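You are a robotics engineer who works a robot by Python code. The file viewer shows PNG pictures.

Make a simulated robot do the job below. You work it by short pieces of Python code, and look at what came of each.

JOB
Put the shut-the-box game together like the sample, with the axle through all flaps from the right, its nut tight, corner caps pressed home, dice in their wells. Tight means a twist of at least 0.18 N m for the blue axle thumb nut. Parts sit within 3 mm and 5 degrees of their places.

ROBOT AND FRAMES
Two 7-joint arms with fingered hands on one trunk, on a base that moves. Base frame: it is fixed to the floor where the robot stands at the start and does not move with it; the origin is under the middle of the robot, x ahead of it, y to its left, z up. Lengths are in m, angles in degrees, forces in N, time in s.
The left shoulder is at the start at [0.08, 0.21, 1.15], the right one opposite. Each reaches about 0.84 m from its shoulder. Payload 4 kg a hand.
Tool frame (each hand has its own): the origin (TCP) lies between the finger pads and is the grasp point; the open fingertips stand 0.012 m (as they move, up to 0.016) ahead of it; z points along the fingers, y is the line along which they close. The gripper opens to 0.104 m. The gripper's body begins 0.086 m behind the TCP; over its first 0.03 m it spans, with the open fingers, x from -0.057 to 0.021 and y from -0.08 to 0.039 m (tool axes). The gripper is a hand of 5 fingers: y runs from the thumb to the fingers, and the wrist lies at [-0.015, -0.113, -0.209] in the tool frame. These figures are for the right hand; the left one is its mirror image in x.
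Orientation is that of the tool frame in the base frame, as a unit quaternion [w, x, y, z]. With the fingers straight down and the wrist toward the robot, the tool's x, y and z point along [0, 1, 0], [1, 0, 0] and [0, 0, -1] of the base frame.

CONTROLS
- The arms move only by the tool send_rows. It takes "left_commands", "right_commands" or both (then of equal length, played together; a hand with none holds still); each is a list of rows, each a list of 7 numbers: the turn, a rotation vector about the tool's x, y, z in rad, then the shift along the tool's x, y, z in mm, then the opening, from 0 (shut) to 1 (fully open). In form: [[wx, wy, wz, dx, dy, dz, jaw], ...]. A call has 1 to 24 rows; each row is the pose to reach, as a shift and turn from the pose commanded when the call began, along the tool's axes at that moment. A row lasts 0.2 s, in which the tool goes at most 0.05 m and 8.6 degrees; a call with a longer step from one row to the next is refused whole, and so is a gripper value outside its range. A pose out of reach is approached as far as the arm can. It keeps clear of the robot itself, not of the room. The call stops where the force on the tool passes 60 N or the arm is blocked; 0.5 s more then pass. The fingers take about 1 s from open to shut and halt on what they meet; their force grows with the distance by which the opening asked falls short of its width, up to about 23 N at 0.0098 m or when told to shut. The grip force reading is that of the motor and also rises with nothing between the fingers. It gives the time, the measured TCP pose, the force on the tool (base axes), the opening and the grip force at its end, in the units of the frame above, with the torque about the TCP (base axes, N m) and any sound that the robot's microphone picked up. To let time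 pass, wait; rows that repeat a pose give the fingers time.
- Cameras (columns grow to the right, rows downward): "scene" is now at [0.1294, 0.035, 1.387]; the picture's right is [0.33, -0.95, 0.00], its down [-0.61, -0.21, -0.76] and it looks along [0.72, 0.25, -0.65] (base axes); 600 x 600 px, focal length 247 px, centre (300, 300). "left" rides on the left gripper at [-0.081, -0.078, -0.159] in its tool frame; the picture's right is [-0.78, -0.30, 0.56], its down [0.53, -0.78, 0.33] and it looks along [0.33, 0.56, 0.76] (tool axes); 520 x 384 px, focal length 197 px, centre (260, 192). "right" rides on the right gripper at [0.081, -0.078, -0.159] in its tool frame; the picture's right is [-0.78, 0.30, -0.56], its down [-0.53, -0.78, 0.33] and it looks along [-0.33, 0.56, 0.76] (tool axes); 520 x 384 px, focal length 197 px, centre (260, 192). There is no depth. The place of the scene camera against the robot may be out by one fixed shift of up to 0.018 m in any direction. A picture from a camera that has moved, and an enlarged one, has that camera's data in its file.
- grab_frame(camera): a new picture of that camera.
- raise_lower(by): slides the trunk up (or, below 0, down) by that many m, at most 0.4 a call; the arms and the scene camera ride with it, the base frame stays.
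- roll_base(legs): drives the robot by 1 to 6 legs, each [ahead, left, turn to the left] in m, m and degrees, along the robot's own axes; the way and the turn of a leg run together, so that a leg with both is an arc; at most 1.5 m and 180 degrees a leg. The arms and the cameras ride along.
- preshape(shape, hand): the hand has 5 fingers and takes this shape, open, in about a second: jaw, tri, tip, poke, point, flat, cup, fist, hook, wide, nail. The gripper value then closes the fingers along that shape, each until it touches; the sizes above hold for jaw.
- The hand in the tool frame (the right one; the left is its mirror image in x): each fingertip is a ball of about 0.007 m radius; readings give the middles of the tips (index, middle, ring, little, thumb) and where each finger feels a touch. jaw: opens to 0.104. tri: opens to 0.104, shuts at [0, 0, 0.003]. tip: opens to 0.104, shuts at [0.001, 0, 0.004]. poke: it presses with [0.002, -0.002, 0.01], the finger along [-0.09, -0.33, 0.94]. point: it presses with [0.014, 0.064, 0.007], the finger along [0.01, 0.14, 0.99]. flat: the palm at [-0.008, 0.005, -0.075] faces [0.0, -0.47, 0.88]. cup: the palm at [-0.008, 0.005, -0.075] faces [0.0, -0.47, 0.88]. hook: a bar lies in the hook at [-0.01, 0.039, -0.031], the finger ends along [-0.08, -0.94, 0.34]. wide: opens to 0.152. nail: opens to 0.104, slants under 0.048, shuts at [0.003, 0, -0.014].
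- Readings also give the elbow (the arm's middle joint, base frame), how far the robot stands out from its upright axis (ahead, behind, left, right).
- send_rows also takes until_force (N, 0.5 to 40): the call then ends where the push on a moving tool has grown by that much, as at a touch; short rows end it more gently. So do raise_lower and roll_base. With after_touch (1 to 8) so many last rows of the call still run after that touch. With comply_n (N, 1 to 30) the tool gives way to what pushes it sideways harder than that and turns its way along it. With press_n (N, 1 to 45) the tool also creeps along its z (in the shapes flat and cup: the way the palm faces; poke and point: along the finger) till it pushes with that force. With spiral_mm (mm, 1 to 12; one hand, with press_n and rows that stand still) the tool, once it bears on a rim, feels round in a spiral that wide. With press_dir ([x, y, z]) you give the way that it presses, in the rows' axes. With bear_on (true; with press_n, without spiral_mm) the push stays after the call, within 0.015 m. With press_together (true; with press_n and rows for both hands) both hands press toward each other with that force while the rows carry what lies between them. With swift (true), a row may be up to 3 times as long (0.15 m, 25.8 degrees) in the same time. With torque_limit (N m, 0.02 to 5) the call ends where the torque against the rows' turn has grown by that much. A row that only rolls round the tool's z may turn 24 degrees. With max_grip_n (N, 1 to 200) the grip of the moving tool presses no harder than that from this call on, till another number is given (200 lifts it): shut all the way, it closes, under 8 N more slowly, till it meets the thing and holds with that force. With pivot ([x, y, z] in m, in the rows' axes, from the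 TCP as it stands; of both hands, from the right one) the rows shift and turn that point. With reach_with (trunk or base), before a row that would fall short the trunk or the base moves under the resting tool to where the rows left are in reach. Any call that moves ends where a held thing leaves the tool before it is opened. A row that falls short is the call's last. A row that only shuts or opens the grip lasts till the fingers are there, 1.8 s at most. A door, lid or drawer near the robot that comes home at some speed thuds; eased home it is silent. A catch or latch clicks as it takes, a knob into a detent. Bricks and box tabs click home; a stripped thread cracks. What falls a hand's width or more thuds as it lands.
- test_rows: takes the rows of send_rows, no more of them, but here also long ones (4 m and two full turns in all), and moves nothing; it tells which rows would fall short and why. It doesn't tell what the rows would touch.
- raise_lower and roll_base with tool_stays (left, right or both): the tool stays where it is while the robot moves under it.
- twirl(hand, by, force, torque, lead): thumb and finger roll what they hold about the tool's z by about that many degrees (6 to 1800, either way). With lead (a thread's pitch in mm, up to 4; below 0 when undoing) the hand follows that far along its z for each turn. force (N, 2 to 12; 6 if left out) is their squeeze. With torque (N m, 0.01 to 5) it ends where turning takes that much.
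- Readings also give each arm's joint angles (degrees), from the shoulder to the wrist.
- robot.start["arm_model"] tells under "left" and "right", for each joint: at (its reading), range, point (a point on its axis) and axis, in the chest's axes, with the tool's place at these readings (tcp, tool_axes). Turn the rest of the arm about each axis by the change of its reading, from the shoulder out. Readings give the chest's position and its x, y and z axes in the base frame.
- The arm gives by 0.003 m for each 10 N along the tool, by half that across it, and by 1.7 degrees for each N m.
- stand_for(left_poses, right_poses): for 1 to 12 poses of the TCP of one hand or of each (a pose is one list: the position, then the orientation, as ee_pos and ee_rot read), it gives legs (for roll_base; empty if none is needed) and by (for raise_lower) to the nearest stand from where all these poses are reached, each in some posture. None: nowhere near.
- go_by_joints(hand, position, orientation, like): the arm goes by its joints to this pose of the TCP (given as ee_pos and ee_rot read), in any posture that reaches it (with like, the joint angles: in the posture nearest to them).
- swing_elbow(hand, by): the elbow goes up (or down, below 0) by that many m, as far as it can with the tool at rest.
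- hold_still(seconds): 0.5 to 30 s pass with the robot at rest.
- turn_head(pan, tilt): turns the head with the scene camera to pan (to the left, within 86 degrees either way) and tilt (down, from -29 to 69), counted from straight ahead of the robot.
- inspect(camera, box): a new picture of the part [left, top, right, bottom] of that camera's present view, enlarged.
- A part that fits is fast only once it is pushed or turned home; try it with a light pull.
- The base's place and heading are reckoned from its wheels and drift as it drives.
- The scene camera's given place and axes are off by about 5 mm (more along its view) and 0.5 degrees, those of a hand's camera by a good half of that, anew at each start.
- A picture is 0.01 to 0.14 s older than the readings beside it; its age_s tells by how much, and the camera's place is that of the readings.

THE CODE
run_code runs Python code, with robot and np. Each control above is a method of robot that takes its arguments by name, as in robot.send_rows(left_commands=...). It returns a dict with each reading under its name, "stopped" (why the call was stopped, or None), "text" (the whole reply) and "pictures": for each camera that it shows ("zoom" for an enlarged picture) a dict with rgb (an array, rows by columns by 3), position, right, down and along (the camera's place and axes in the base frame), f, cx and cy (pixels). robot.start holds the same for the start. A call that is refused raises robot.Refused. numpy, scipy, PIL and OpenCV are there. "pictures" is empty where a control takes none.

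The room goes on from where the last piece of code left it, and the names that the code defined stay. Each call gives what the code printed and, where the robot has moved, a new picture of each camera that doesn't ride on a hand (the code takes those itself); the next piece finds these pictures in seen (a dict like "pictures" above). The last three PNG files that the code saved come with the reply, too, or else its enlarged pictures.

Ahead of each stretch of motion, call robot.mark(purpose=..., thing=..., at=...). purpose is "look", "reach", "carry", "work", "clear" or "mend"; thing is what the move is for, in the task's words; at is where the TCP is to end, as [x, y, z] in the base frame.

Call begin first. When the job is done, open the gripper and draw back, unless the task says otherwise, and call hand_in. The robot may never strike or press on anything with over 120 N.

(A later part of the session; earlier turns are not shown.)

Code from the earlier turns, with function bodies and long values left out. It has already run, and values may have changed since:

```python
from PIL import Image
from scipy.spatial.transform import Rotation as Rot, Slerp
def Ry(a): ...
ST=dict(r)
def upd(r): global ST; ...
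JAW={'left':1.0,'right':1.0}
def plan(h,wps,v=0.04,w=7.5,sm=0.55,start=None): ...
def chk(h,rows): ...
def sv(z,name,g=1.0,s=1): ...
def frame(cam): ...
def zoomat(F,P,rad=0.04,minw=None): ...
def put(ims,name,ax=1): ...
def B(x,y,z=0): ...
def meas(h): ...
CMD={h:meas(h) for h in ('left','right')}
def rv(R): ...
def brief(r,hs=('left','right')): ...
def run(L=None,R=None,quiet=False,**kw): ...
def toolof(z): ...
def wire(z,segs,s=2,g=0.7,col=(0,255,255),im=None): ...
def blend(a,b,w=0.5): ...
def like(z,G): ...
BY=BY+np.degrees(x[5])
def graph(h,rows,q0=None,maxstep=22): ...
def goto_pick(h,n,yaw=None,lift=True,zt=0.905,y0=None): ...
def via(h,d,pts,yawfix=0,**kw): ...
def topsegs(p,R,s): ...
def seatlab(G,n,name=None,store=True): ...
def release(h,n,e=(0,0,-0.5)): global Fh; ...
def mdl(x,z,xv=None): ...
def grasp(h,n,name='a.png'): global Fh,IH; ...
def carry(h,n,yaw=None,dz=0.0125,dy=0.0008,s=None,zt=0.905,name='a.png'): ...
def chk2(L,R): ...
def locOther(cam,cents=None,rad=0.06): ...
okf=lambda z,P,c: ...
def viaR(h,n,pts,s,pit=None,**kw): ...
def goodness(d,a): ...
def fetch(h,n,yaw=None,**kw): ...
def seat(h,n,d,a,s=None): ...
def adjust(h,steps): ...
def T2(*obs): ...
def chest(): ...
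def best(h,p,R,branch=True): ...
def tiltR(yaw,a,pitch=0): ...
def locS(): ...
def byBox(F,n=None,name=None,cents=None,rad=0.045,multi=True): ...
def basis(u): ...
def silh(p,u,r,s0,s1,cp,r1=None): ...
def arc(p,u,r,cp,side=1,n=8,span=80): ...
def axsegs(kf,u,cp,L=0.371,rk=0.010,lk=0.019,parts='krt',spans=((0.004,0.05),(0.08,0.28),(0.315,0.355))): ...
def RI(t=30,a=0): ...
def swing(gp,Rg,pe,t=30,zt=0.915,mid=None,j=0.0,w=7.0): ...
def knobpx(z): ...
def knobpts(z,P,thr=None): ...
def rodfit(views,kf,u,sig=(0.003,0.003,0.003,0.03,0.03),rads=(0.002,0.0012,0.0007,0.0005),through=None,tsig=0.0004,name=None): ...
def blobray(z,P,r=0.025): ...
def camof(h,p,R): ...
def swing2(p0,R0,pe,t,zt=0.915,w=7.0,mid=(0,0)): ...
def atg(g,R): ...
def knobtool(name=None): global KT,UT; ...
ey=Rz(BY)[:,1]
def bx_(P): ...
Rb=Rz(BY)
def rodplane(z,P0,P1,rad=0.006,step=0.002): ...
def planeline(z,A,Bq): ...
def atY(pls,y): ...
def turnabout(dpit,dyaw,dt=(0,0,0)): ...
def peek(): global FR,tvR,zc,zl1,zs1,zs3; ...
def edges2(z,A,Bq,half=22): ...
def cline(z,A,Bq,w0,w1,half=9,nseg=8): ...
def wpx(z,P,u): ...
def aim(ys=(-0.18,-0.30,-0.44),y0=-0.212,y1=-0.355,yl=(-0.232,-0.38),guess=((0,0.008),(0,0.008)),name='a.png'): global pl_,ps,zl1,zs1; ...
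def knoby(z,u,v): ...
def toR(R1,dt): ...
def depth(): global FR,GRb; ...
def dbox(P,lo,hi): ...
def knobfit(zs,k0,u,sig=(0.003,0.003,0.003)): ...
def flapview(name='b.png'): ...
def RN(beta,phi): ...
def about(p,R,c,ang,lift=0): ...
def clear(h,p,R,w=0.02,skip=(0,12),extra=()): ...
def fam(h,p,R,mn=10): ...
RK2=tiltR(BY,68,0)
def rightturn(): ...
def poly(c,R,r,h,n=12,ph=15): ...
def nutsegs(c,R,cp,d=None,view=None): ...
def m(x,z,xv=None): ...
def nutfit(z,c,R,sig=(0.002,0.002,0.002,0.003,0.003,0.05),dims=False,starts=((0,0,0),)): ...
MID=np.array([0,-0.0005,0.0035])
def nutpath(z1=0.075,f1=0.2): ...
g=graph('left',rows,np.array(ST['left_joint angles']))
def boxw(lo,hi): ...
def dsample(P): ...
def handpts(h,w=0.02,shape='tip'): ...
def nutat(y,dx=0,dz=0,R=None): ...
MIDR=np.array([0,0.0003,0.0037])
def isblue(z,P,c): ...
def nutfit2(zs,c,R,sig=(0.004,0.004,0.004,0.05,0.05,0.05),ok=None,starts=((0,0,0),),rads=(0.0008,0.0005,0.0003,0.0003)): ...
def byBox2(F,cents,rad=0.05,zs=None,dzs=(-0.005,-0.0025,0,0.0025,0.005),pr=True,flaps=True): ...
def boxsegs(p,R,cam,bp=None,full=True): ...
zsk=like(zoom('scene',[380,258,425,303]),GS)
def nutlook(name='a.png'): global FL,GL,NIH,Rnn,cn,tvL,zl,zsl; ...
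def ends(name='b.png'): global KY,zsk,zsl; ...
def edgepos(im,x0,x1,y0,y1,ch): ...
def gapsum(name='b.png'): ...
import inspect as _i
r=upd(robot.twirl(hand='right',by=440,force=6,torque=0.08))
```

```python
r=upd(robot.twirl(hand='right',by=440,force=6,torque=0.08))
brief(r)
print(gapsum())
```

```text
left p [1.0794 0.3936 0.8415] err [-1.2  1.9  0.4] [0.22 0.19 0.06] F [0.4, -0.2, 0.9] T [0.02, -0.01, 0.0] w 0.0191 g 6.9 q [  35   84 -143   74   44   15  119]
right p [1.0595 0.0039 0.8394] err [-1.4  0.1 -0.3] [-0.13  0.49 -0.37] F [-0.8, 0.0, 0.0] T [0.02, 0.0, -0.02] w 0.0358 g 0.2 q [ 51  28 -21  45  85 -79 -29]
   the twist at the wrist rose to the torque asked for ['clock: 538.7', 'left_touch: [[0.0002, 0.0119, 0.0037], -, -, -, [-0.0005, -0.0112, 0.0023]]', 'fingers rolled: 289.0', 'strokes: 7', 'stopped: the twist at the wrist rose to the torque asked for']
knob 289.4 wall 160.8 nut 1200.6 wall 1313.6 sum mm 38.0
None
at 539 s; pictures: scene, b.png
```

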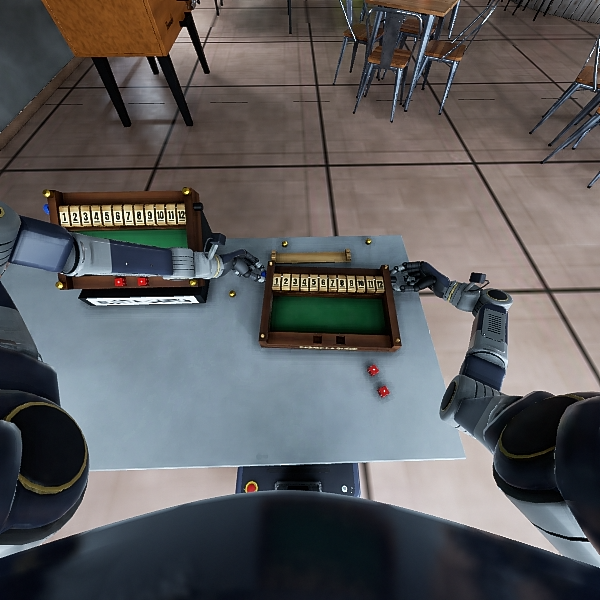

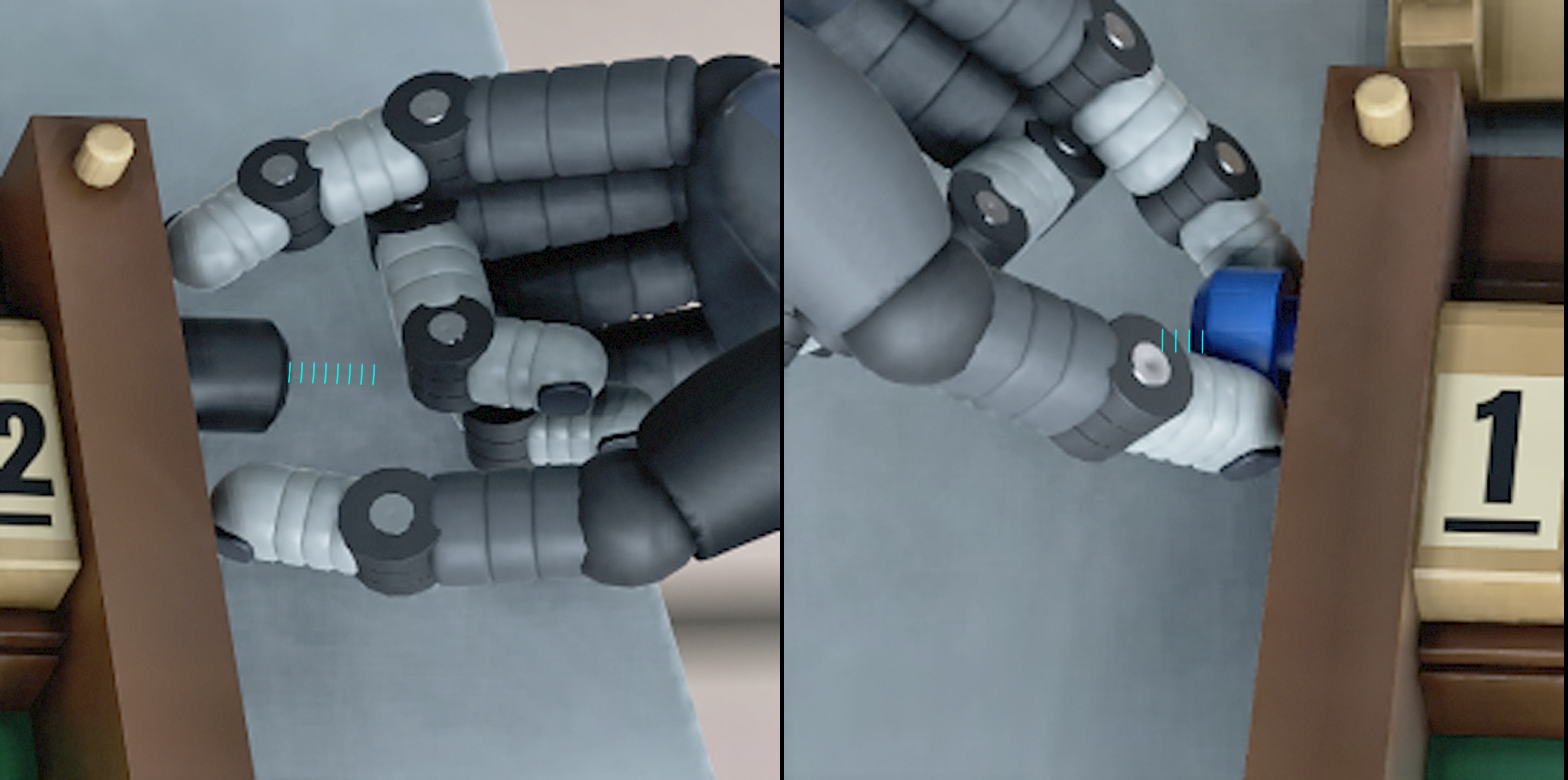

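```python
p,R=meas('right');print(p,bx_(p)*1000, MID, MIDR)
ft=np.array(ST['right_fingertips']);print(ft)
mid=p+R@((ft[0]+ft[4])/2);print('mid',bx_(mid)*1000)
pl,Rl=meas('left');fl=np.array(ST['left_fingertips']);print('left mid',bx_(pl+Rl@((fl[0]+fl[4])/2))*1000, fl)
print('cmd',CMD['right'][0],rv(CMD['right'][1]@RK2.T))
cK=p+R@np.array([0,0,0.0035])
for t in (25,20,15,10,0,-10,-20,-30,-40):
    pp,RR=about(p,R,cK,t)
    print(t,clear('right',pp,RR,0.02),chk('right',[(pp,RR,0.3)]))
```

```text
[1.0595 0.0039 0.8394] [  -1.1569 -195.9313    9.1571] [ 0.     -0.0005  0.0035] [0.     0.0003 0.0037]
[[ 0.0007  0.026   0.0032]
 [-0.009  -0.0043 -0.0477]
 [-0.0251 -0.0069 -0.0542]
 [-0.0355 -0.008  -0.062 ]
 [ 0.0007 -0.0276  0.0029]]
mid [  -1.941  -192.8374    8.6616]
left mid [ -2.8818 190.7098   9.6041] [[-0.0011  0.0165  0.004 ]
 [ 0.0076 -0.0031 -0.0594]
 [ 0.025  -0.0036 -0.0653]
 [ 0.0372 -0.0052 -0.0708]
 [-0.0011 -0.0167  0.0036]]
cmd [1.0609 0.0038 0.8397] [0. 0. 0.]
25 {'table': 11, 'box': 15, 'peg': 21} every row is in reach
20 {'table': 10, 'box': 15, 'peg': 21} every row is in reach
15 {'table': 9, 'box': 15, 'peg': 21} every row is in reach
10 {'table': 8, 'box': 15, 'peg': 21} every row is in reach
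0 {'table': 6, 'box': 15, 'peg': 21} every row is in reach
-10 {'table': 6, 'box': 15, 'peg': 21} every row is in reach
-20 {'table': 6, 'box': 15, 'peg': 21} every row is in reach
-30 {'table': 7, 'box': 15, 'peg': 21} every row is in reach
-40 {'table': 7, 'box': 15, 'peg': 22} every row is in reach
at 539 s; pictures: scene
```

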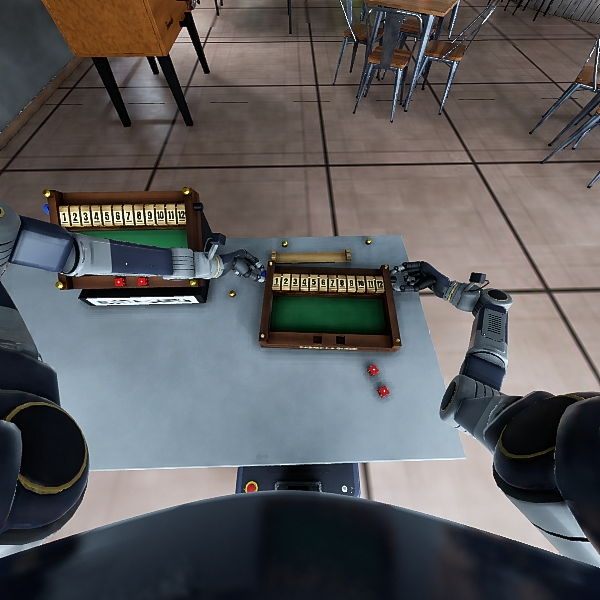

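```python
robot.mark(purpose='work',thing='axle knob and blue thumb nut (tighten)',at=[float(x) for x in CMD['right'][0]])
p0,R0=CMD['right'];JAW['right']=0.034/0.104
cK=p0+R0@np.array([0,0,0.0035]);PK0,RK0=p0.copy(),R0.copy()
rows=[(*about(p0,R0,cK,t),j) for t,j in ((4,0.33),(10,0.30),(15,0.27),(16,0.24),(16,0.0))]
pl,Rl=CMD['left']
r=run(L=[(pl,Rl,0.0)]*5,R=rows,max_grip_n=20)
print(r['left_fingertips'],r['right_fingertips'])
print(gapsum())
```

```text
left p [1.0795 0.3936 0.8417] err [-1.1  1.9  0.6] [0.3  0.12 0.08] F [1.4, -1.0, -0.5] T [-0.03, -0.06, -0.02] w 0.0175 g 19.9 q [  35   84 -143   74   44   15  119]
right p [1.0589 0.0031 0.8397] err [-1.6 -0.7  0. ] [-0.16  0.3   0.03] F [-0.3, -0.8, 1.0] T [-0.03, 0.0, -0.02] w 0.0215 g 19.8 q [ 49  28 -17  38  94 -82 -50]
   None ['clock: 540.5', 'left_touch: [[-0.0012, 0.0128, 0.0039], -, -, -, [-0.0001, -0.0106, 0.0033]]', 'right_touch: [[0.0002, 0.0095, 0.0024], -, -, -, [-0.0001, -0.0099, 0.0016]]', "left joints allow a turn about the tool's z of: [80.0, -10.0]", "right joints allow a turn about the tool's z of: [150.0, -20.0]"]
[[-0.0008, 0.0163, 0.004], [0.0076, -0.0031, -0.0594], [0.0246, -0.0049, -0.0643], [0.0372, -0.0052, -0.0708], [0.0002, -0.0164, 0.0034]] [[0.001, 0.0133, 0.0023], [-0.0074, -0.0041, -0.0573], [-0.0248, -0.0057, -0.0629], [-0.036, -0.008, -0.0687], [0.0013, -0.0152, 0.0018]]
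knob 289.4 wall 159.7 nut 1200.5 wall 1313.1 sum mm 38.12
None
at 540 s; pictures: scene, b.png
```

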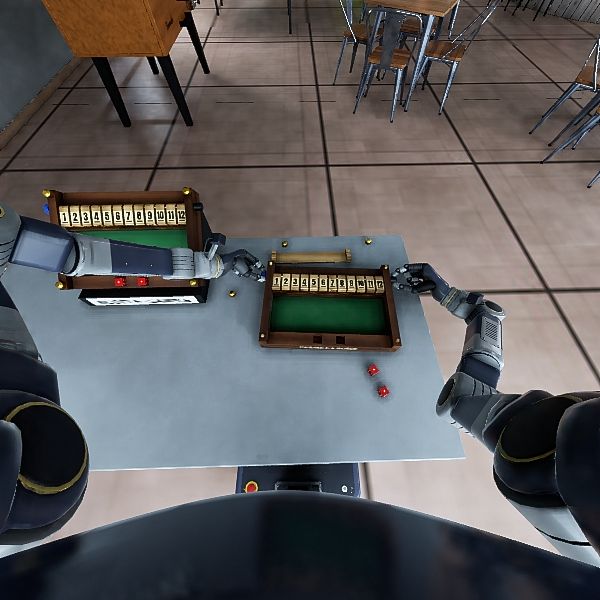

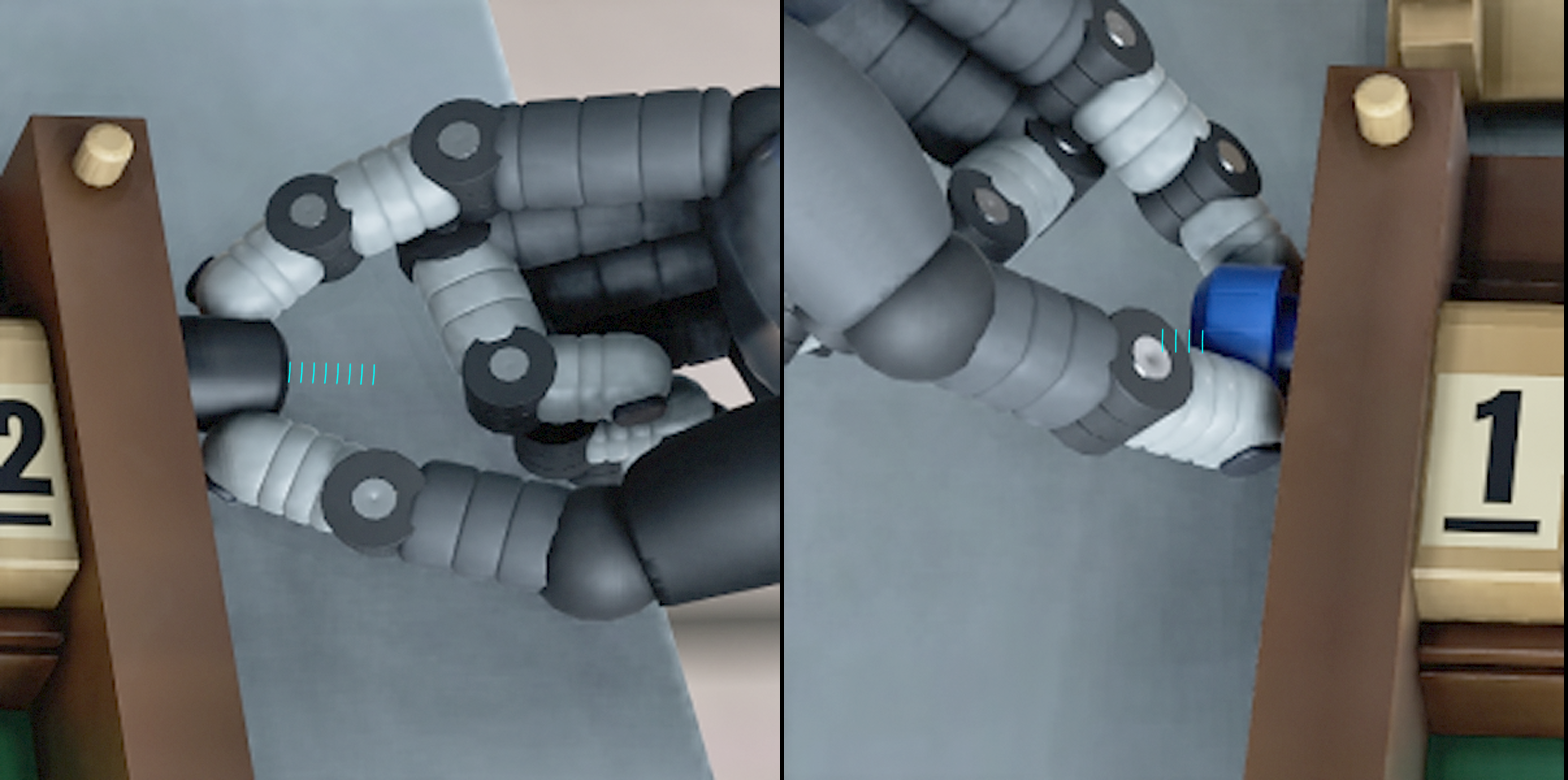

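```python
ts=np.linspace(16,-30,24)[1:]
rows=[(*about(PK0,RK0,cK,t),0.0) for t in ts]
r=run(R=rows,torque_limit=0.26,quiet=True)
brief(r)
p,R=meas('right');print('t now',-rv(Rb.T@R@RK0.T@Rb))
print(r['left_fingertips'],r['right_fingertips'])
print(gapsum())
```

```text
left p [1.0797 0.3941 0.8414] err [-0.9  2.4  0.3] [0.2  0.23 0.14] F [-1.8, 0.6, 0.6] T [-0.05, 0.0, -0.1] w 0.0166 g 20.5 q [  35   84 -143   74   44   15  119]
right p [1.0652 0.002  0.8418] err [ 3.7 -1.8  2.2] [-0.29  0.04 -0.37] F [11.7, -1.5, 4.3] T [0.02, -0.05, -0.04] w 0.0065 g 19.8 q [ 49  37 -28  43  73 -83   3]
   None ['clock: 546.4', 'left_touch: [[-0.002, 0.0126, 0.0039], -, -, -, [-0.0017, -0.0124, 0.004]]', 'right_touch: [[0.0018, 0.0067, 0.0017], -, -, -, -]', "right joints allow a turn about the tool's z of: [80.0, -40.0]"]
t now [  0.1923 -30.0223   0.4381]
[[-0.0008, 0.0163, 0.004], [0.0076, -0.0031, -0.0594], [0.0246, -0.0049, -0.0643], [0.0372, -0.0052, -0.0708], [-0.002, -0.0162, 0.0033]] [[0.001, 0.0085, 0.0031], [-0.0081, -0.0039, -0.051], [-0.0252, -0.007, -0.0581], [-0.0366, -0.0084, -0.0644], [0.0088, 0.0065, -0.002]]
knob 291.1 wall 165.1 nut 1201.4 wall 1315.4 sum mm 37.72
None
at 546 s; pictures: scene, b.png
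```

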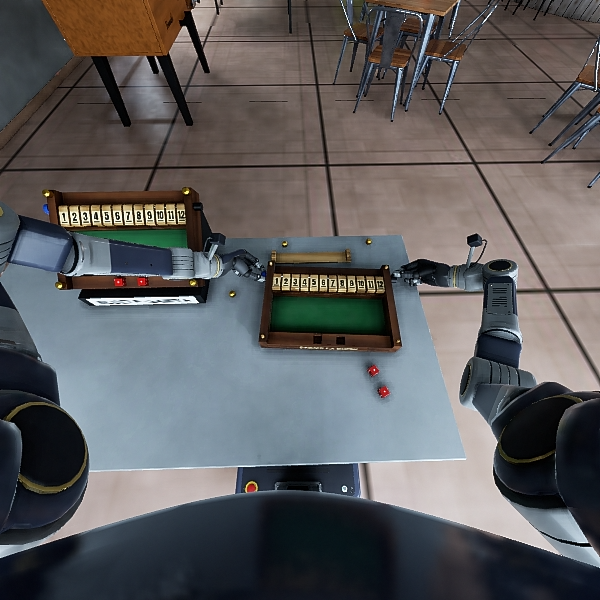

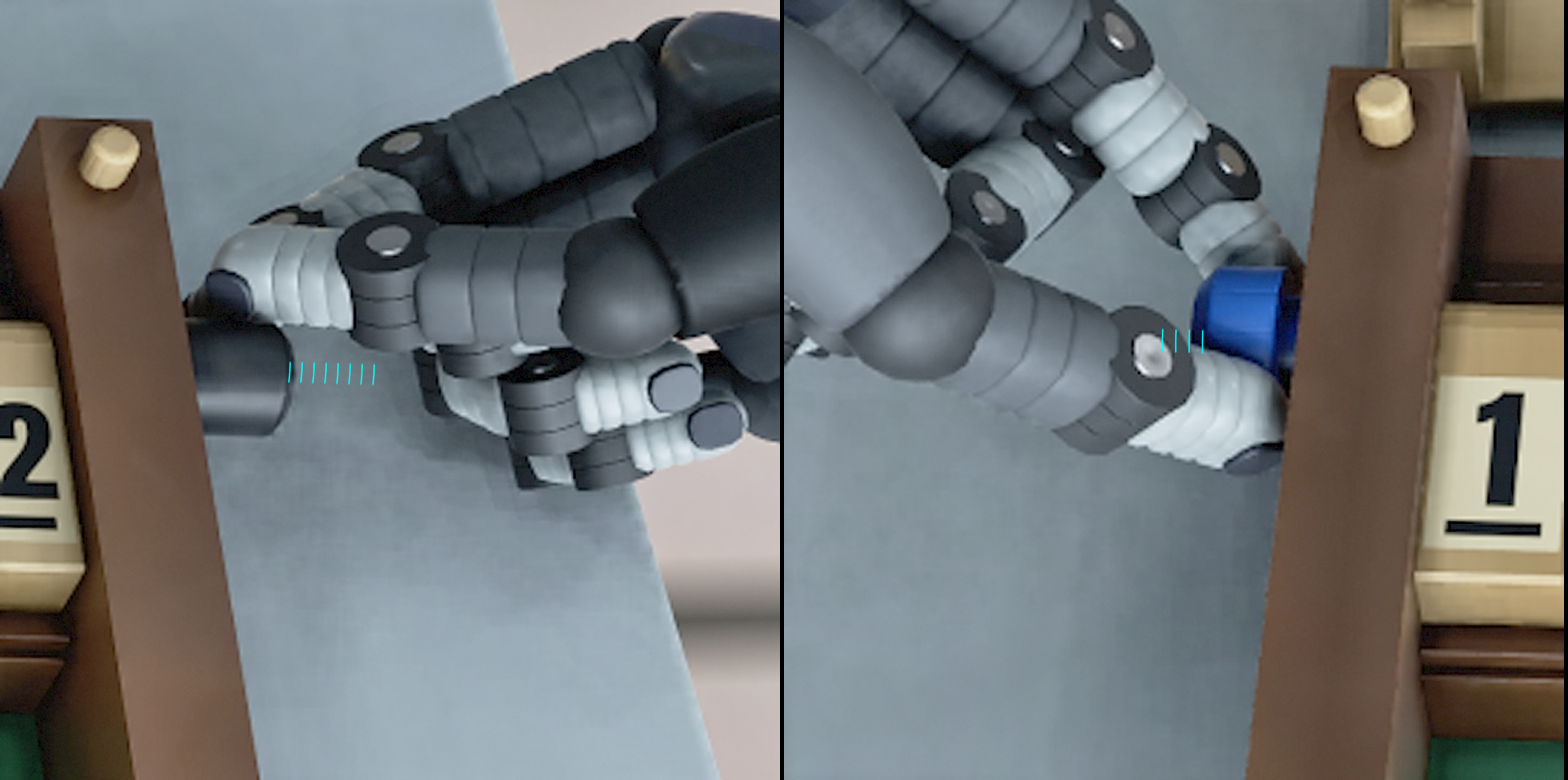

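```python
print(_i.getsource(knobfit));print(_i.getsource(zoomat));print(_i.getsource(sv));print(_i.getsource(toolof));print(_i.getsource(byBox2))
F=frame('right');z1=zoomat(F,B(0,-0.19,0.008),0.045)
F2=frame('left');z2=zoomat(F2,B(0,0.19,0.008),0.045)
sv([z1,z2],'a.png')
```

```text
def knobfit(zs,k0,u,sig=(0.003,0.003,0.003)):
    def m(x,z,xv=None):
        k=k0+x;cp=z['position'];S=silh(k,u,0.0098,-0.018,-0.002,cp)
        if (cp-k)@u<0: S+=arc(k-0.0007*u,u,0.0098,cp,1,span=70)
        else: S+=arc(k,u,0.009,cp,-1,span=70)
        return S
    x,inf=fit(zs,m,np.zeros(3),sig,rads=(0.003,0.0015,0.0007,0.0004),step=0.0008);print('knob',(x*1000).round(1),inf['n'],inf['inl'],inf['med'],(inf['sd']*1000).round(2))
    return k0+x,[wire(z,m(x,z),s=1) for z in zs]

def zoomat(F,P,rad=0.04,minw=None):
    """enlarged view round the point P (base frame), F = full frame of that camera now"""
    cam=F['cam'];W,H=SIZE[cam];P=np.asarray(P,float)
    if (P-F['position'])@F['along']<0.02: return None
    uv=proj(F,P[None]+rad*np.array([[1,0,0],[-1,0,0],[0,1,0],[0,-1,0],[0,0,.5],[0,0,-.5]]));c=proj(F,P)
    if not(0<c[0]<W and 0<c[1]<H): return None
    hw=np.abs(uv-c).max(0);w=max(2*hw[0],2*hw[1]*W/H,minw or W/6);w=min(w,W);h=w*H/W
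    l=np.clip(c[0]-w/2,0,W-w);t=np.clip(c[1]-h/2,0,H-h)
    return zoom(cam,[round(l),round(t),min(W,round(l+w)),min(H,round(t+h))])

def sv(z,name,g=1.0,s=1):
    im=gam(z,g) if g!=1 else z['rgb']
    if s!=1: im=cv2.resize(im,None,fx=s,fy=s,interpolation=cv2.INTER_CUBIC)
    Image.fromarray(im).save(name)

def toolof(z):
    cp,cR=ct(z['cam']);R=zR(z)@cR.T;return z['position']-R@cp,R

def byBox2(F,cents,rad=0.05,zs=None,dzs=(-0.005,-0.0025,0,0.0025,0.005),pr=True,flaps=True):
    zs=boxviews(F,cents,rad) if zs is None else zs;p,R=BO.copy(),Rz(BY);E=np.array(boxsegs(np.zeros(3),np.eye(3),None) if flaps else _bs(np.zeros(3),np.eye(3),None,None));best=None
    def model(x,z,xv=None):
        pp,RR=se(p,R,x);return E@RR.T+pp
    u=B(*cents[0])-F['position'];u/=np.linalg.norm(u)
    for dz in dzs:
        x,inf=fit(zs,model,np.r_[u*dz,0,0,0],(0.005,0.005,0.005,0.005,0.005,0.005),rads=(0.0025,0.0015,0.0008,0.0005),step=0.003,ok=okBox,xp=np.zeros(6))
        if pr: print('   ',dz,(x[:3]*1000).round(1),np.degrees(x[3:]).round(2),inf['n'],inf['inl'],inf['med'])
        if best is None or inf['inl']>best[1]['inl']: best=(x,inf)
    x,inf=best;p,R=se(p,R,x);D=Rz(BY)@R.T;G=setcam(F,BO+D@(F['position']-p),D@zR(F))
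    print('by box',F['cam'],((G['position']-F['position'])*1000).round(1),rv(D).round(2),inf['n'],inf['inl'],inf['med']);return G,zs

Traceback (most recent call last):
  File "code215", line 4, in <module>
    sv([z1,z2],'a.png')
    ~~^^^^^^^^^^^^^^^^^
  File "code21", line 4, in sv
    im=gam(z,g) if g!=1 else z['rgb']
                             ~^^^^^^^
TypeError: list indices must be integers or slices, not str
at 546 s; pictures: 1639_zoom.png, 1641_zoom.png
```

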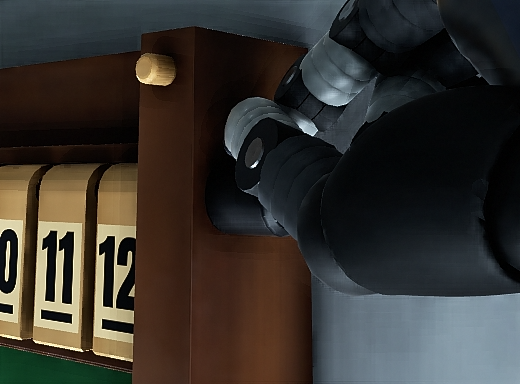

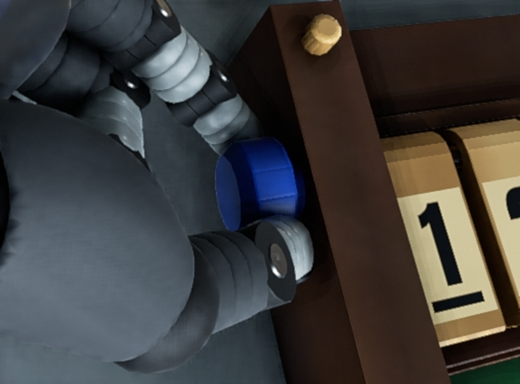

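```python
G,zs=byBox2(F,[(0,-0.17,0.022),(-0.06,-0.17,0.022),(0.0,-0.11,0.0)],flaps=False)
pt,Rt=toolof(G);pm,Rm=meas('right');print('right TCP by box',bx_(pt)*1000,'FK',bx_(pm)*1000,'cmd',bx_(CMD['right'][0])*1000)
ft=np.array(ST['right_fingertips'])
for i in (0,4): print('tip',i,bx_(pt+Rt@ft[i])*1000,bx_(pm+Rm@ft[i])*1000)
G2,zs2=byBox2(F2,[(0,0.17,0.022),(-0.06,0.17,0.022),(0.0,0.11,0.0)],flaps=False)
pt2,Rt2=toolof(G2);pm2,Rm2=meas('left');print('left TCP by box',bx_(pt2)*1000,'FK',bx_(pm2)*1000)
fl=np.array(ST['left_fingertips'])
for i in (0,4): print('tip',i,bx_(pt2+Rt2@fl[i])*1000,bx_(pm2+Rm2@fl[i])*1000)
```

```text
-0.005 [-0.2  5.5 -3.8] [0.5  0.16 0.18] 395 310 0.054
    -0.0025 [-0.2  5.4 -3.8] [0.46 0.15 0.17] 391 306 0.053
    0 [-0.2  5.5 -3.8] [0.5  0.16 0.18] 393 310 0.053
    0.0025 [-0.2  5.4 -3.8] [0.48 0.16 0.17] 398 312 0.055
    0.005 [ 0.2  5.3 -5.5] [-0.15  0.03  0.04] 351 315 0.037
by box right [-0.5 -5.7  4.7] [ 0.15 -0.03 -0.04] 351 315 0.037
right TCP by box [   5.3278 -201.3031   15.501 ] FK [   4.6377 -197.5195   11.5571] cmd [   0.8556 -195.9306    9.3104]
tip 0 [  12.5964 -198.1071   11.0498] [  11.9008 -194.3404    7.0849]
tip 4 [  15.4195 -199.9306   19.9692] [  14.732  -196.1193   16.0107]
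    -0.005 [-0.1  2.   2.9] [-0.18  0.31 -0.16] 369 281 0.054
    -0.0025 [0.4 2.  1. ] [ 0.26 -0.83  0.08] 451 391 0.07
    0 [0.5 2.  0.9] [ 0.34 -0.74  0.13] 453 381 0.076
    0.0025 [0.5 2.  0.9] [ 0.34 -0.75  0.12] 464 388 0.084
    0.005 [0.7 2.1 0.3] [ 0.53 -0.74  0.21] 427 334 0.073
by box left [ 2.7 -1.1 -1.9] [-0.26  0.83 -0.08] 451 391 0.07
left TCP by box [  0.2776 192.5086   9.152 ] FK [ -2.1398 194.79    11.1571]
tip 0 [ 15.4656 189.2932   2.7243] [ 13.1251 191.6518   4.875 ]
tip 4 [-15.4285 188.4075  12.8705] [-17.8741 190.6263  14.6821]
at 546 s; pictures: 1645_zoom.png, 1646_zoom.png, 1647_zoom.png
```

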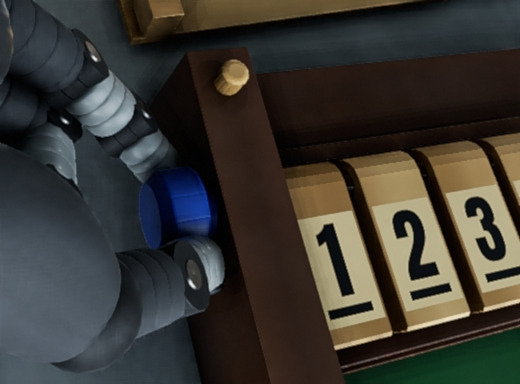

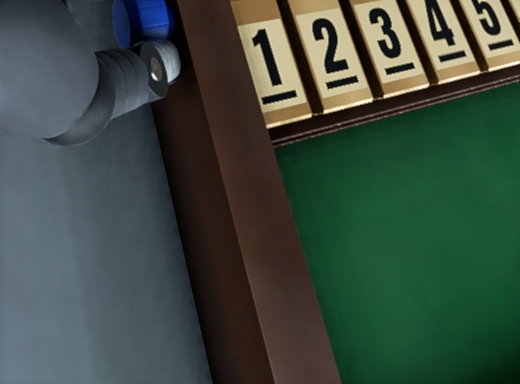

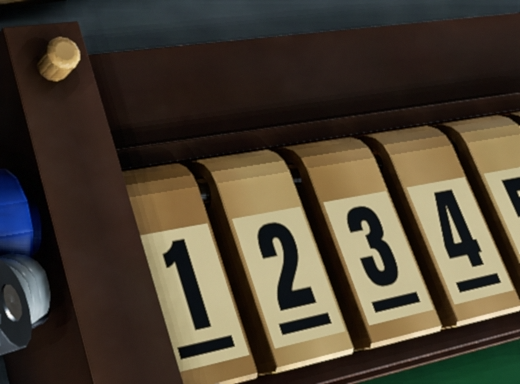

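```python
def RK3(t,a=22): return Rb@Ry(-t)@Rb.T@tiltR(BY,a,0)
def pK(t,a=22,deep=0.0,up=0.0,c=None):
    R=RK3(t,a);c=B(0,-0.1915,0.008) if c is None else c
    dn=Rb@Ry(-t)@np.array([0,0,-1.])
    return c+dn*(deep-up)-R@np.array([0,0,0.003]),R
p0,R0=CMD['right']
for a in (15,22,30,40):
  for t in (30,20,10,0,-15,-30,-40):
    pp,RR=pK(t,a)
    print(a,t,clear('right',pp,RR,0.02),chk('right',[(pp,RR,0.3)]))
```

```text
15 30 {'table': 26, 'box': 6, 'peg': 13} every row is in reach
15 20 {'box': 6, 'peg': 11} every row is in reach
15 10 {'box': 5, 'peg': 10} every row is in reach
15 0 {'box': 4, 'peg': 10} every row is in reach
15 -15 {'box': 4, 'peg': 10} every row is in reach
15 -30 {'table': 24, 'box': 4, 'peg': 10} every row is in reach
15 -40 {'table': 19, 'box': 4, 'peg': 11} every row is in reach
22 30 {'table': 26, 'box': 7, 'peg': 14} every row is in reach
22 20 {'box': 7, 'peg': 12} every row is in reach
22 10 {'box': 6, 'peg': 12} every row is in reach
22 0 {'box': 6, 'peg': 12} every row is in reach
22 -15 {'box': 6, 'peg': 12} every row is in reach
22 -30 {'table': 24, 'box': 6, 'peg': 12} every row is in reach
22 -40 {'table': 19, 'box': 6, 'peg': 12} every row is in reach
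30 30 {'table': 25, 'box': 9, 'peg': 15} every row is in reach
30 20 {'box': 8, 'peg': 14} every row is in reach
30 10 {'box': 7, 'peg': 13} every row is in reach
30 0 {'box': 7, 'peg': 13} every row is in reach
30 -15 {'box': 7, 'peg': 13} every row is in reach
30 -30 {'table': 24, 'box': 7, 'peg': 13} every row is in reach
30 -40 {'table': 18, 'box': 7, 'peg': 14} every row is in reach
40 30 {'table': 24, 'box': 11, 'peg': 16} every row is in reach
40 20 {'table': 29, 'box': 10, 'peg': 15} every row is in reach
40 10 {'box': 9, 'peg': 15} every row is in reach
40 0 {'box': 9, 'peg': 15} every row is in reach
40 -15 {'box': 9, 'peg': 15} every row is in reach
40 -30 {'table': 23, 'box': 9, 'peg': 15} every row is in reach
40 -40 {'table': 18, 'box': 9, 'peg': 15} every row is in reach
at 546 s; pictures: scene
```

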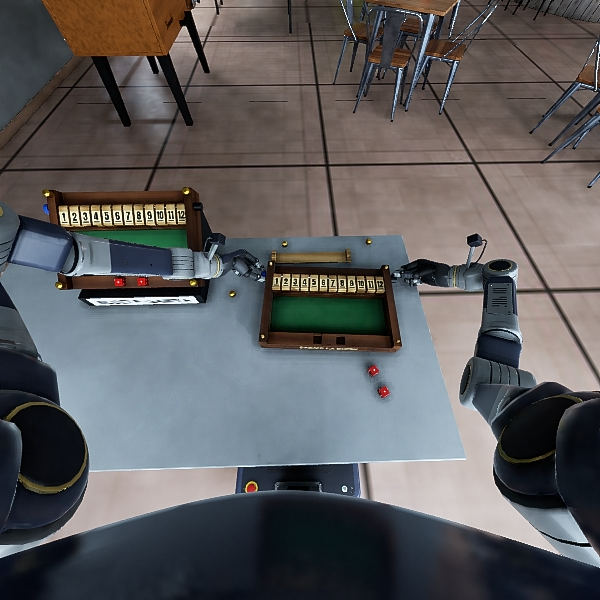

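```python
A3=28
p0,R0=CMD['right'];JAW['right']=0.0
pp,RR=pK(15,A3,up=0.014,c=B(0,-0.1925,0.008))
w1=(p0+Rb@np.array([0.006,-0.002,0.008]),R0,0.12)
w2=(p0+Rb@np.array([0.004,-0.003,0.020]),blend(R0,RR,0.25),0.32)
rows=plan('right',[w1,w2,(pp,RR,0.32)],v=0.012,w=7)
print(len(rows),chk('right',rows),[clear('right',p,R,0.03) for p,R,j in rows[::3]])
g=graph('right',rows[::2]+[(*pK(t,A3),0) for t in (15,0,-15,-30)],np.array(ST['right_joint angles']));print(None if g is None else (g[0],g[1].round()))
```

```text
Traceback (most recent call last):
  File "code218", line 5, in <module>
    w2=(p0+Rb@np.array([0.004,-0.003,0.020]),blend(R0,RR,0.25),0.32)
                                             ~~~~~^^^^^^^^^^^^
  File "code39", line 14, in blend
    def blend(a,b,w=0.5): return a[0]*(1-w)+b[0]*w,Rot.from_rotvec(w*Rot.from_matrix(b[1]@a[1].T).as_rotvec()).as_matrix()@a[1]
                                                                     ~~~~~~~~~~~~~~~^^^^^^^^^^^^^
ValueError: Expected `matrix` to have shape (3, 3) or (N, 3, 3), got ()
at 546 s; pictures: none, as the robot has not moved
```

```python
def rmix(Ra,Rb_,w): return Rot.from_rotvec(w*Rot.from_matrix(Rb_@Ra.T).as_rotvec()).as_matrix()@Ra
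w2=(p0+Rb@np.array([0.004,-0.003,0.020]),rmix(R0,RR,0.25),0.32)
rows=plan('right',[w1,w2,(pp,RR,0.32)],v=0.012,w=7)
print(len(rows),chk('right',rows),[clear('right',p,R,0.03) for p,R,j in rows[::3]])
g=graph('right',rows[::2]+[(*pK(t,A3),0) for t in (15,5,-5,-15,-25,-35)],np.array(ST['right_joint angles']));print(None if g is None else (g[0],g[1].round()))
```

```text
11 every row is in reach [{'table': 12, 'box': 16, 'peg': 22}, {'box': 18, 'peg': 24}, {'box': 15, 'peg': 21}, {'box': 10, 'peg': 17}]
(np.float64(36.85824074686471), array([[ 56.,  40., -48.,  44.,  87., -78.,   4.],
       [ 58.,  35., -43.,  55.,  77., -77.,   2.],
       [ 60.,  29., -39.,  66.,  68., -74.,  -4.],
       [ 59.,  21., -35.,  75.,  61., -71., -13.],
       [ 68.,  16., -43.,  82.,  59., -63., -23.],
       [ 65.,  10., -37.,  86.,  56., -61., -32.],
       [ 64.,  11., -37.,  83.,  57., -59., -34.],
       [ 65.,  18., -46.,  82.,  52., -63., -18.],
       [ 67.,  29., -58.,  78.,  54., -65.,  -3.],
       [ 62.,  38., -61.,  73.,  58., -70.,   6.],
       [ 56.,  47., -65.,  64.,  64., -74.,  12.],
       [ 50.,  55., -70.,  54.,  73., -78.,  15.]]))
at 546 s; pictures: scene
```

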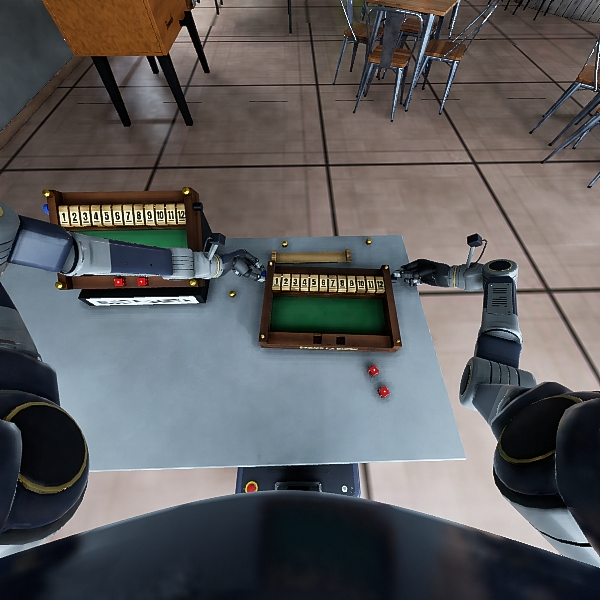

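```python
robot.mark(purpose='mend',thing='axle knob (regrip after the thumb slid off)',at=[float(x) for x in pK(15,A3)[0]])
rows=plan('right',[(*w1,0.005),(*w2,0.008),(pp,RR,0.32)],v=0.012,w=7)
r=run(R=rows,quiet=True);brief(r)
print(r['right_fingertips'],r['left_fingertips'])
GS=locS()
F=frame('right');G,zs=byBox2(F,[(0,-0.17,0.022),(-0.06,-0.17,0.022),(0.0,-0.11,0.0)],flaps=False)
pt,Rt=toolof(G);pm,Rm=meas('right');print('right TCP by box',bx_(pt)*1000,'FK',bx_(pm)*1000,'cmd',bx_(CMD['right'][0])*1000)
gapsum()
def circ(z,c,r,n=24):
    u=c-z['position'];u/=np.linalg.norm(u);_,a,b=basis(u);t=np.linspace(0,2*np.pi,n+1);P=c+r*(np.cos(t)[:,None]*a+np.sin(t)[:,None]*b);return list(zip(P[:-1],P[1:]))
ft=np.array(r['right_fingertips'])
zk=like(zoomat(F,B(0,-0.19,0.012),0.035),G)
def ov(z,p,R): return wire(z,circ(z,p+R@ft[0],0.007)+circ(z,p+R@ft[4],0.007)+silh(B(0,-0.18,0.008),ey,0.0098,-0.019,0,z['position']),s=1.3,g=0.55)
put([ov(zsk,pt,Rt),ov(zk,pt,Rt)],'a.png')
```

```text
left p [1.0794 0.3937 0.8416] err [-1.2  2.   0.5] [0.32 0.18 0.23] F [0.8, -0.5, -0.2] T [-0.04, 0.0, -0.01] w 0.0175 g 20.0 q [  35   84 -143   74   44   15  119]
right p [1.0559 0.0058 0.8536] err [-0.6 -0.3 -0.7] [-0.43  0.25  0.02] F [-0.7, 0.2, -0.1] T [-0.01, -0.03, 0.02] w 0.033 g 0.0 q [ 60  10 -31  86  55 -62 -32]
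   None ['clock: 549.4', 'left_touch: [[-0.0007, 0.0134, 0.0047], -, -, -, [-0.0004, -0.0116, 0.0028]]', "right joints allow a turn about the tool's z of: [190.0, -150.0]"]
[[-0.0004, 0.0237, 0.0036], [-0.01, -0.003, -0.0468], [-0.025, -0.0066, -0.0553], [-0.0354, -0.0095, -0.0624], [0.0003, -0.0249, 0.0039]] [[-0.0008, 0.0163, 0.004], [0.0076, -0.0031, -0.0594], [0.0246, -0.0049, -0.0643], [0.0372, -0.0052, -0.0708], [-0.0015, -0.0163, 0.0032]]
by box scene [ 0.4 -2.7  0.1] [0.07 0.03 0.3 ] 1275 1039 0.066
    -0.005 [-1.7  1.1 -0.5] [-0.05  0.39 -0.17] 287 255 0.047
    -0.0025 [-1.7  1.1 -0.5] [-0.05  0.36 -0.18] 286 253 0.048
    0 [-1.4  1.1 -0.9] [-0.09  0.23 -0.2 ] 295 246 0.067
    0.0025 [  8.2   3.  -11.3] [-0.08  0.04 -0.22] 160 145 0.021
    0.005 [ 10.5   3.5 -13.8] [-0.05  0.14 -0.19] 117 114 0.016
by box right [ 1.1 -1.7 -0.6] [ 0.05 -0.39  0.17] 287 255 0.047
right TCP by box [  -2.8375 -193.2547   23.3881] FK [  -4.8547 -194.2292   23.3571] cmd [  -4.309  -193.9084   24.0815]
knob 290.7 wall 163.9 nut 1202.0 wall 1315.8 sum mm 37.83
at 549 s; pictures: scene, b.png, a.png
```

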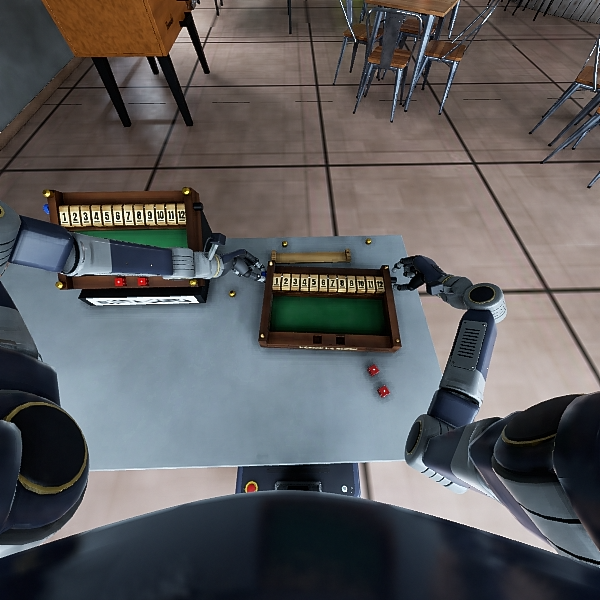

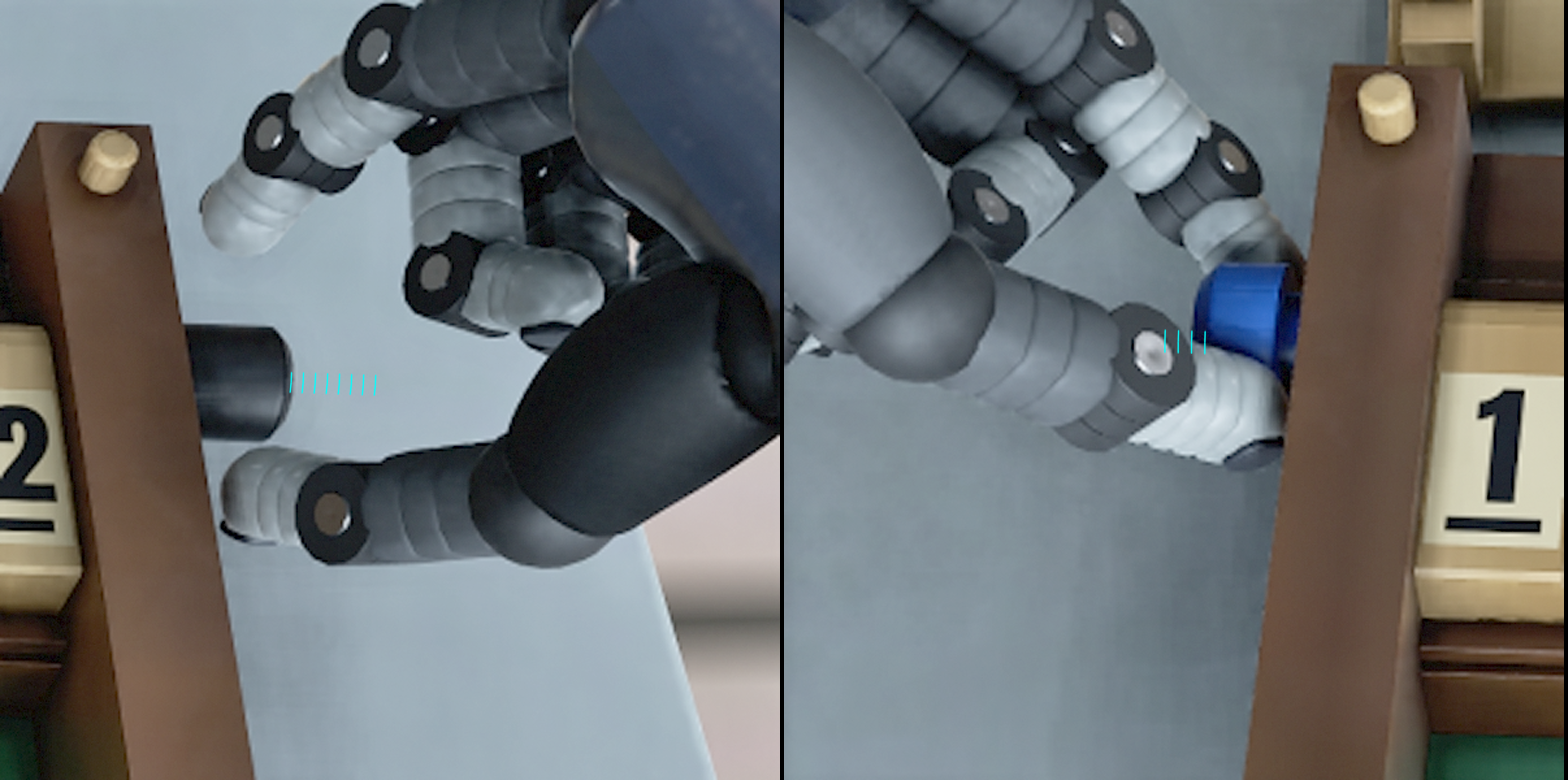

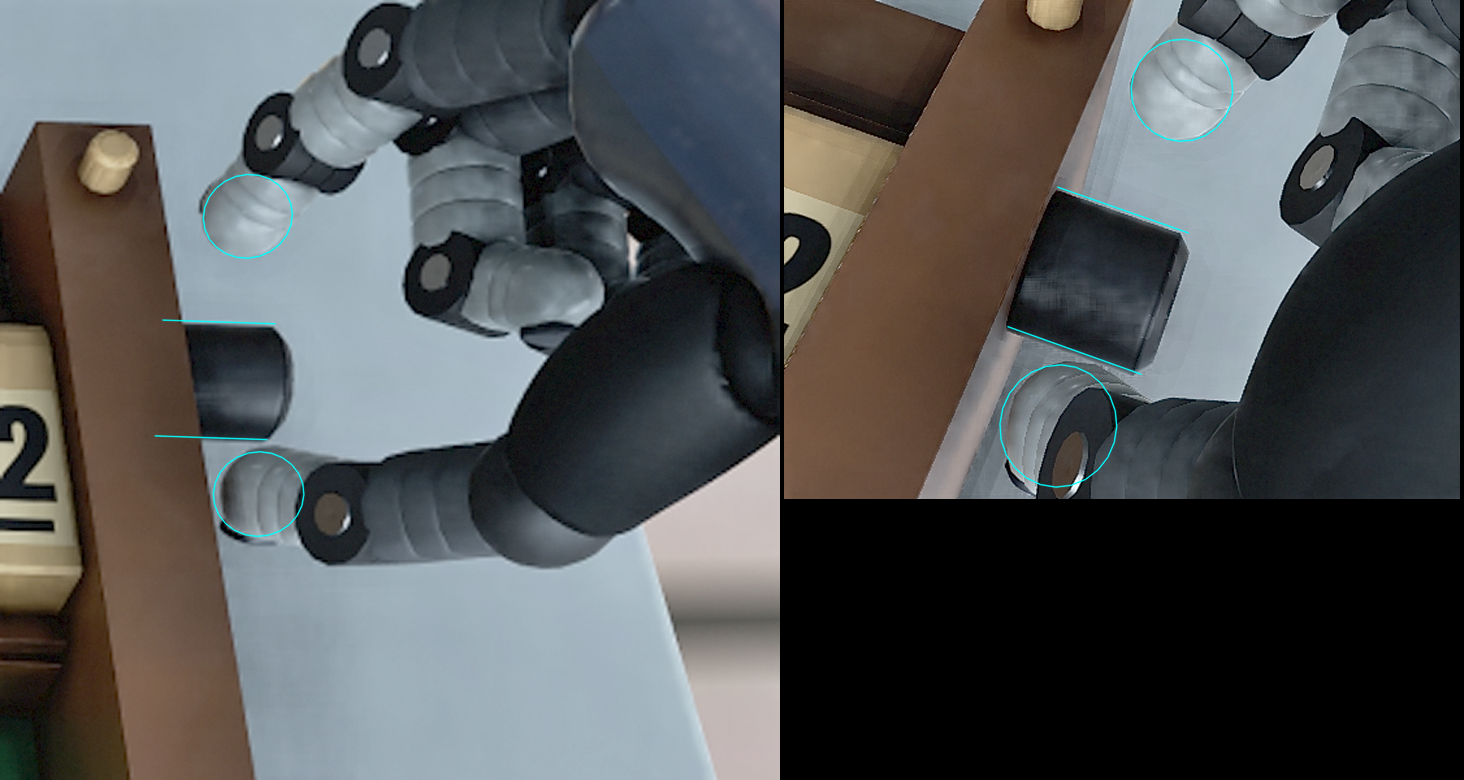

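```python
cK=B(-0.0011,-0.1912,0.0087)
pp,RR=pK(15,A3,deep=0.0015,c=cK)
rows=plan('right',[(pp,RR,0.27)],v=0.006)+[(pp,RR,0.0)]
r=run(R=rows,max_grip_n=23,quiet=True);brief(r)
print(r['right_fingertips'],r['left_fingertips'])
def lookK():
    global G,pt,Rt,ft
    F=frame('right');G,zs=byBox2(F,[(0,-0.17,0.022),(-0.06,-0.17,0.022),(0.0,-0.11,0.0)],flaps=False,dzs=(-0.003,0),pr=False)
    pt,Rt=toolof(G);pm,Rm=meas('right');ft=np.array(ST['right_fingertips'])
    for i in (0,4):
        b=bx_(pt+Rt@ft[i])*1000-[0,0,8];print('tip',i,b.round(1),'r',np.hypot(b[0],b[2]).round(1),'ang',np.degrees(np.arctan2(b[2]*np.sign(b[0]),abs(b[0]))).round(1))
    gapsum()
    zk=like(zoomat(F,B(0,-0.19,0.012),0.035),G)
    zl=zoomat(frame('left'),B(0,0.19,0.008),0.035)
    put([ov(zsk,pt,Rt),np.concatenate([ov(zk,pt,Rt),wire(zl,[],s=1.3,g=0.6)],0)],'a.png')
lookK()
```

```text
left p [1.0795 0.3937 0.8415] err [-1.1  2.   0.4] [0.32 0.18 0.23] F [0.1, -0.8, 0.1] T [0.01, 0.0, -0.06] w 0.0175 g 19.9 q [  35   84 -143   74   44   15  119]
right p [1.0585 0.008  0.8382] err [-0.9  0.8 -1.9] [-0.41  0.48 -0.17] F [0.2, 0.6, 0.9] T [-0.01, 0.01, -0.02] w 0.013 g 23.4 q [ 59  10 -31  83  56 -60 -34]
   None ['clock: 552.4', 'left_touch: [[-0.0014, 0.0119, 0.0043], -, -, -, [-0.0015, -0.0111, 0.003]]', 'right_touch: [[0.001, 0.0089, 0.003], -, -, -, [0.0002, -0.0093, 0.0018]]', "right joints allow a turn about the tool's z of: [200.0, -140.0]"]
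[[0.0018, 0.0128, 0.0041], [-0.0081, -0.0028, -0.0575], [-0.0254, -0.006, -0.0653], [-0.0362, -0.007, -0.0695], [0.0002, -0.0155, 0.0031]] [[-0.0008, 0.0163, 0.004], [0.0076, -0.0031, -0.0594], [0.0246, -0.0049, -0.0643], [0.0372, -0.0052, -0.0708], [-0.0015, -0.0163, 0.0032]]
by box right [ 1.5 -0.8 -2.9] [-0.1  -0.34  0.09] 305 284 0.043
tip 0 [  13.3 -188.5    0.7] r 13.3 ang 2.8
tip 4 [ -14.1 -190.5   -6.6] r 15.6 ang 25.1
knob 290.1 wall 164.1 nut 1201.6 wall 1315.9 sum mm 37.76
at 552 s; pictures: scene, b.png, a.png
```

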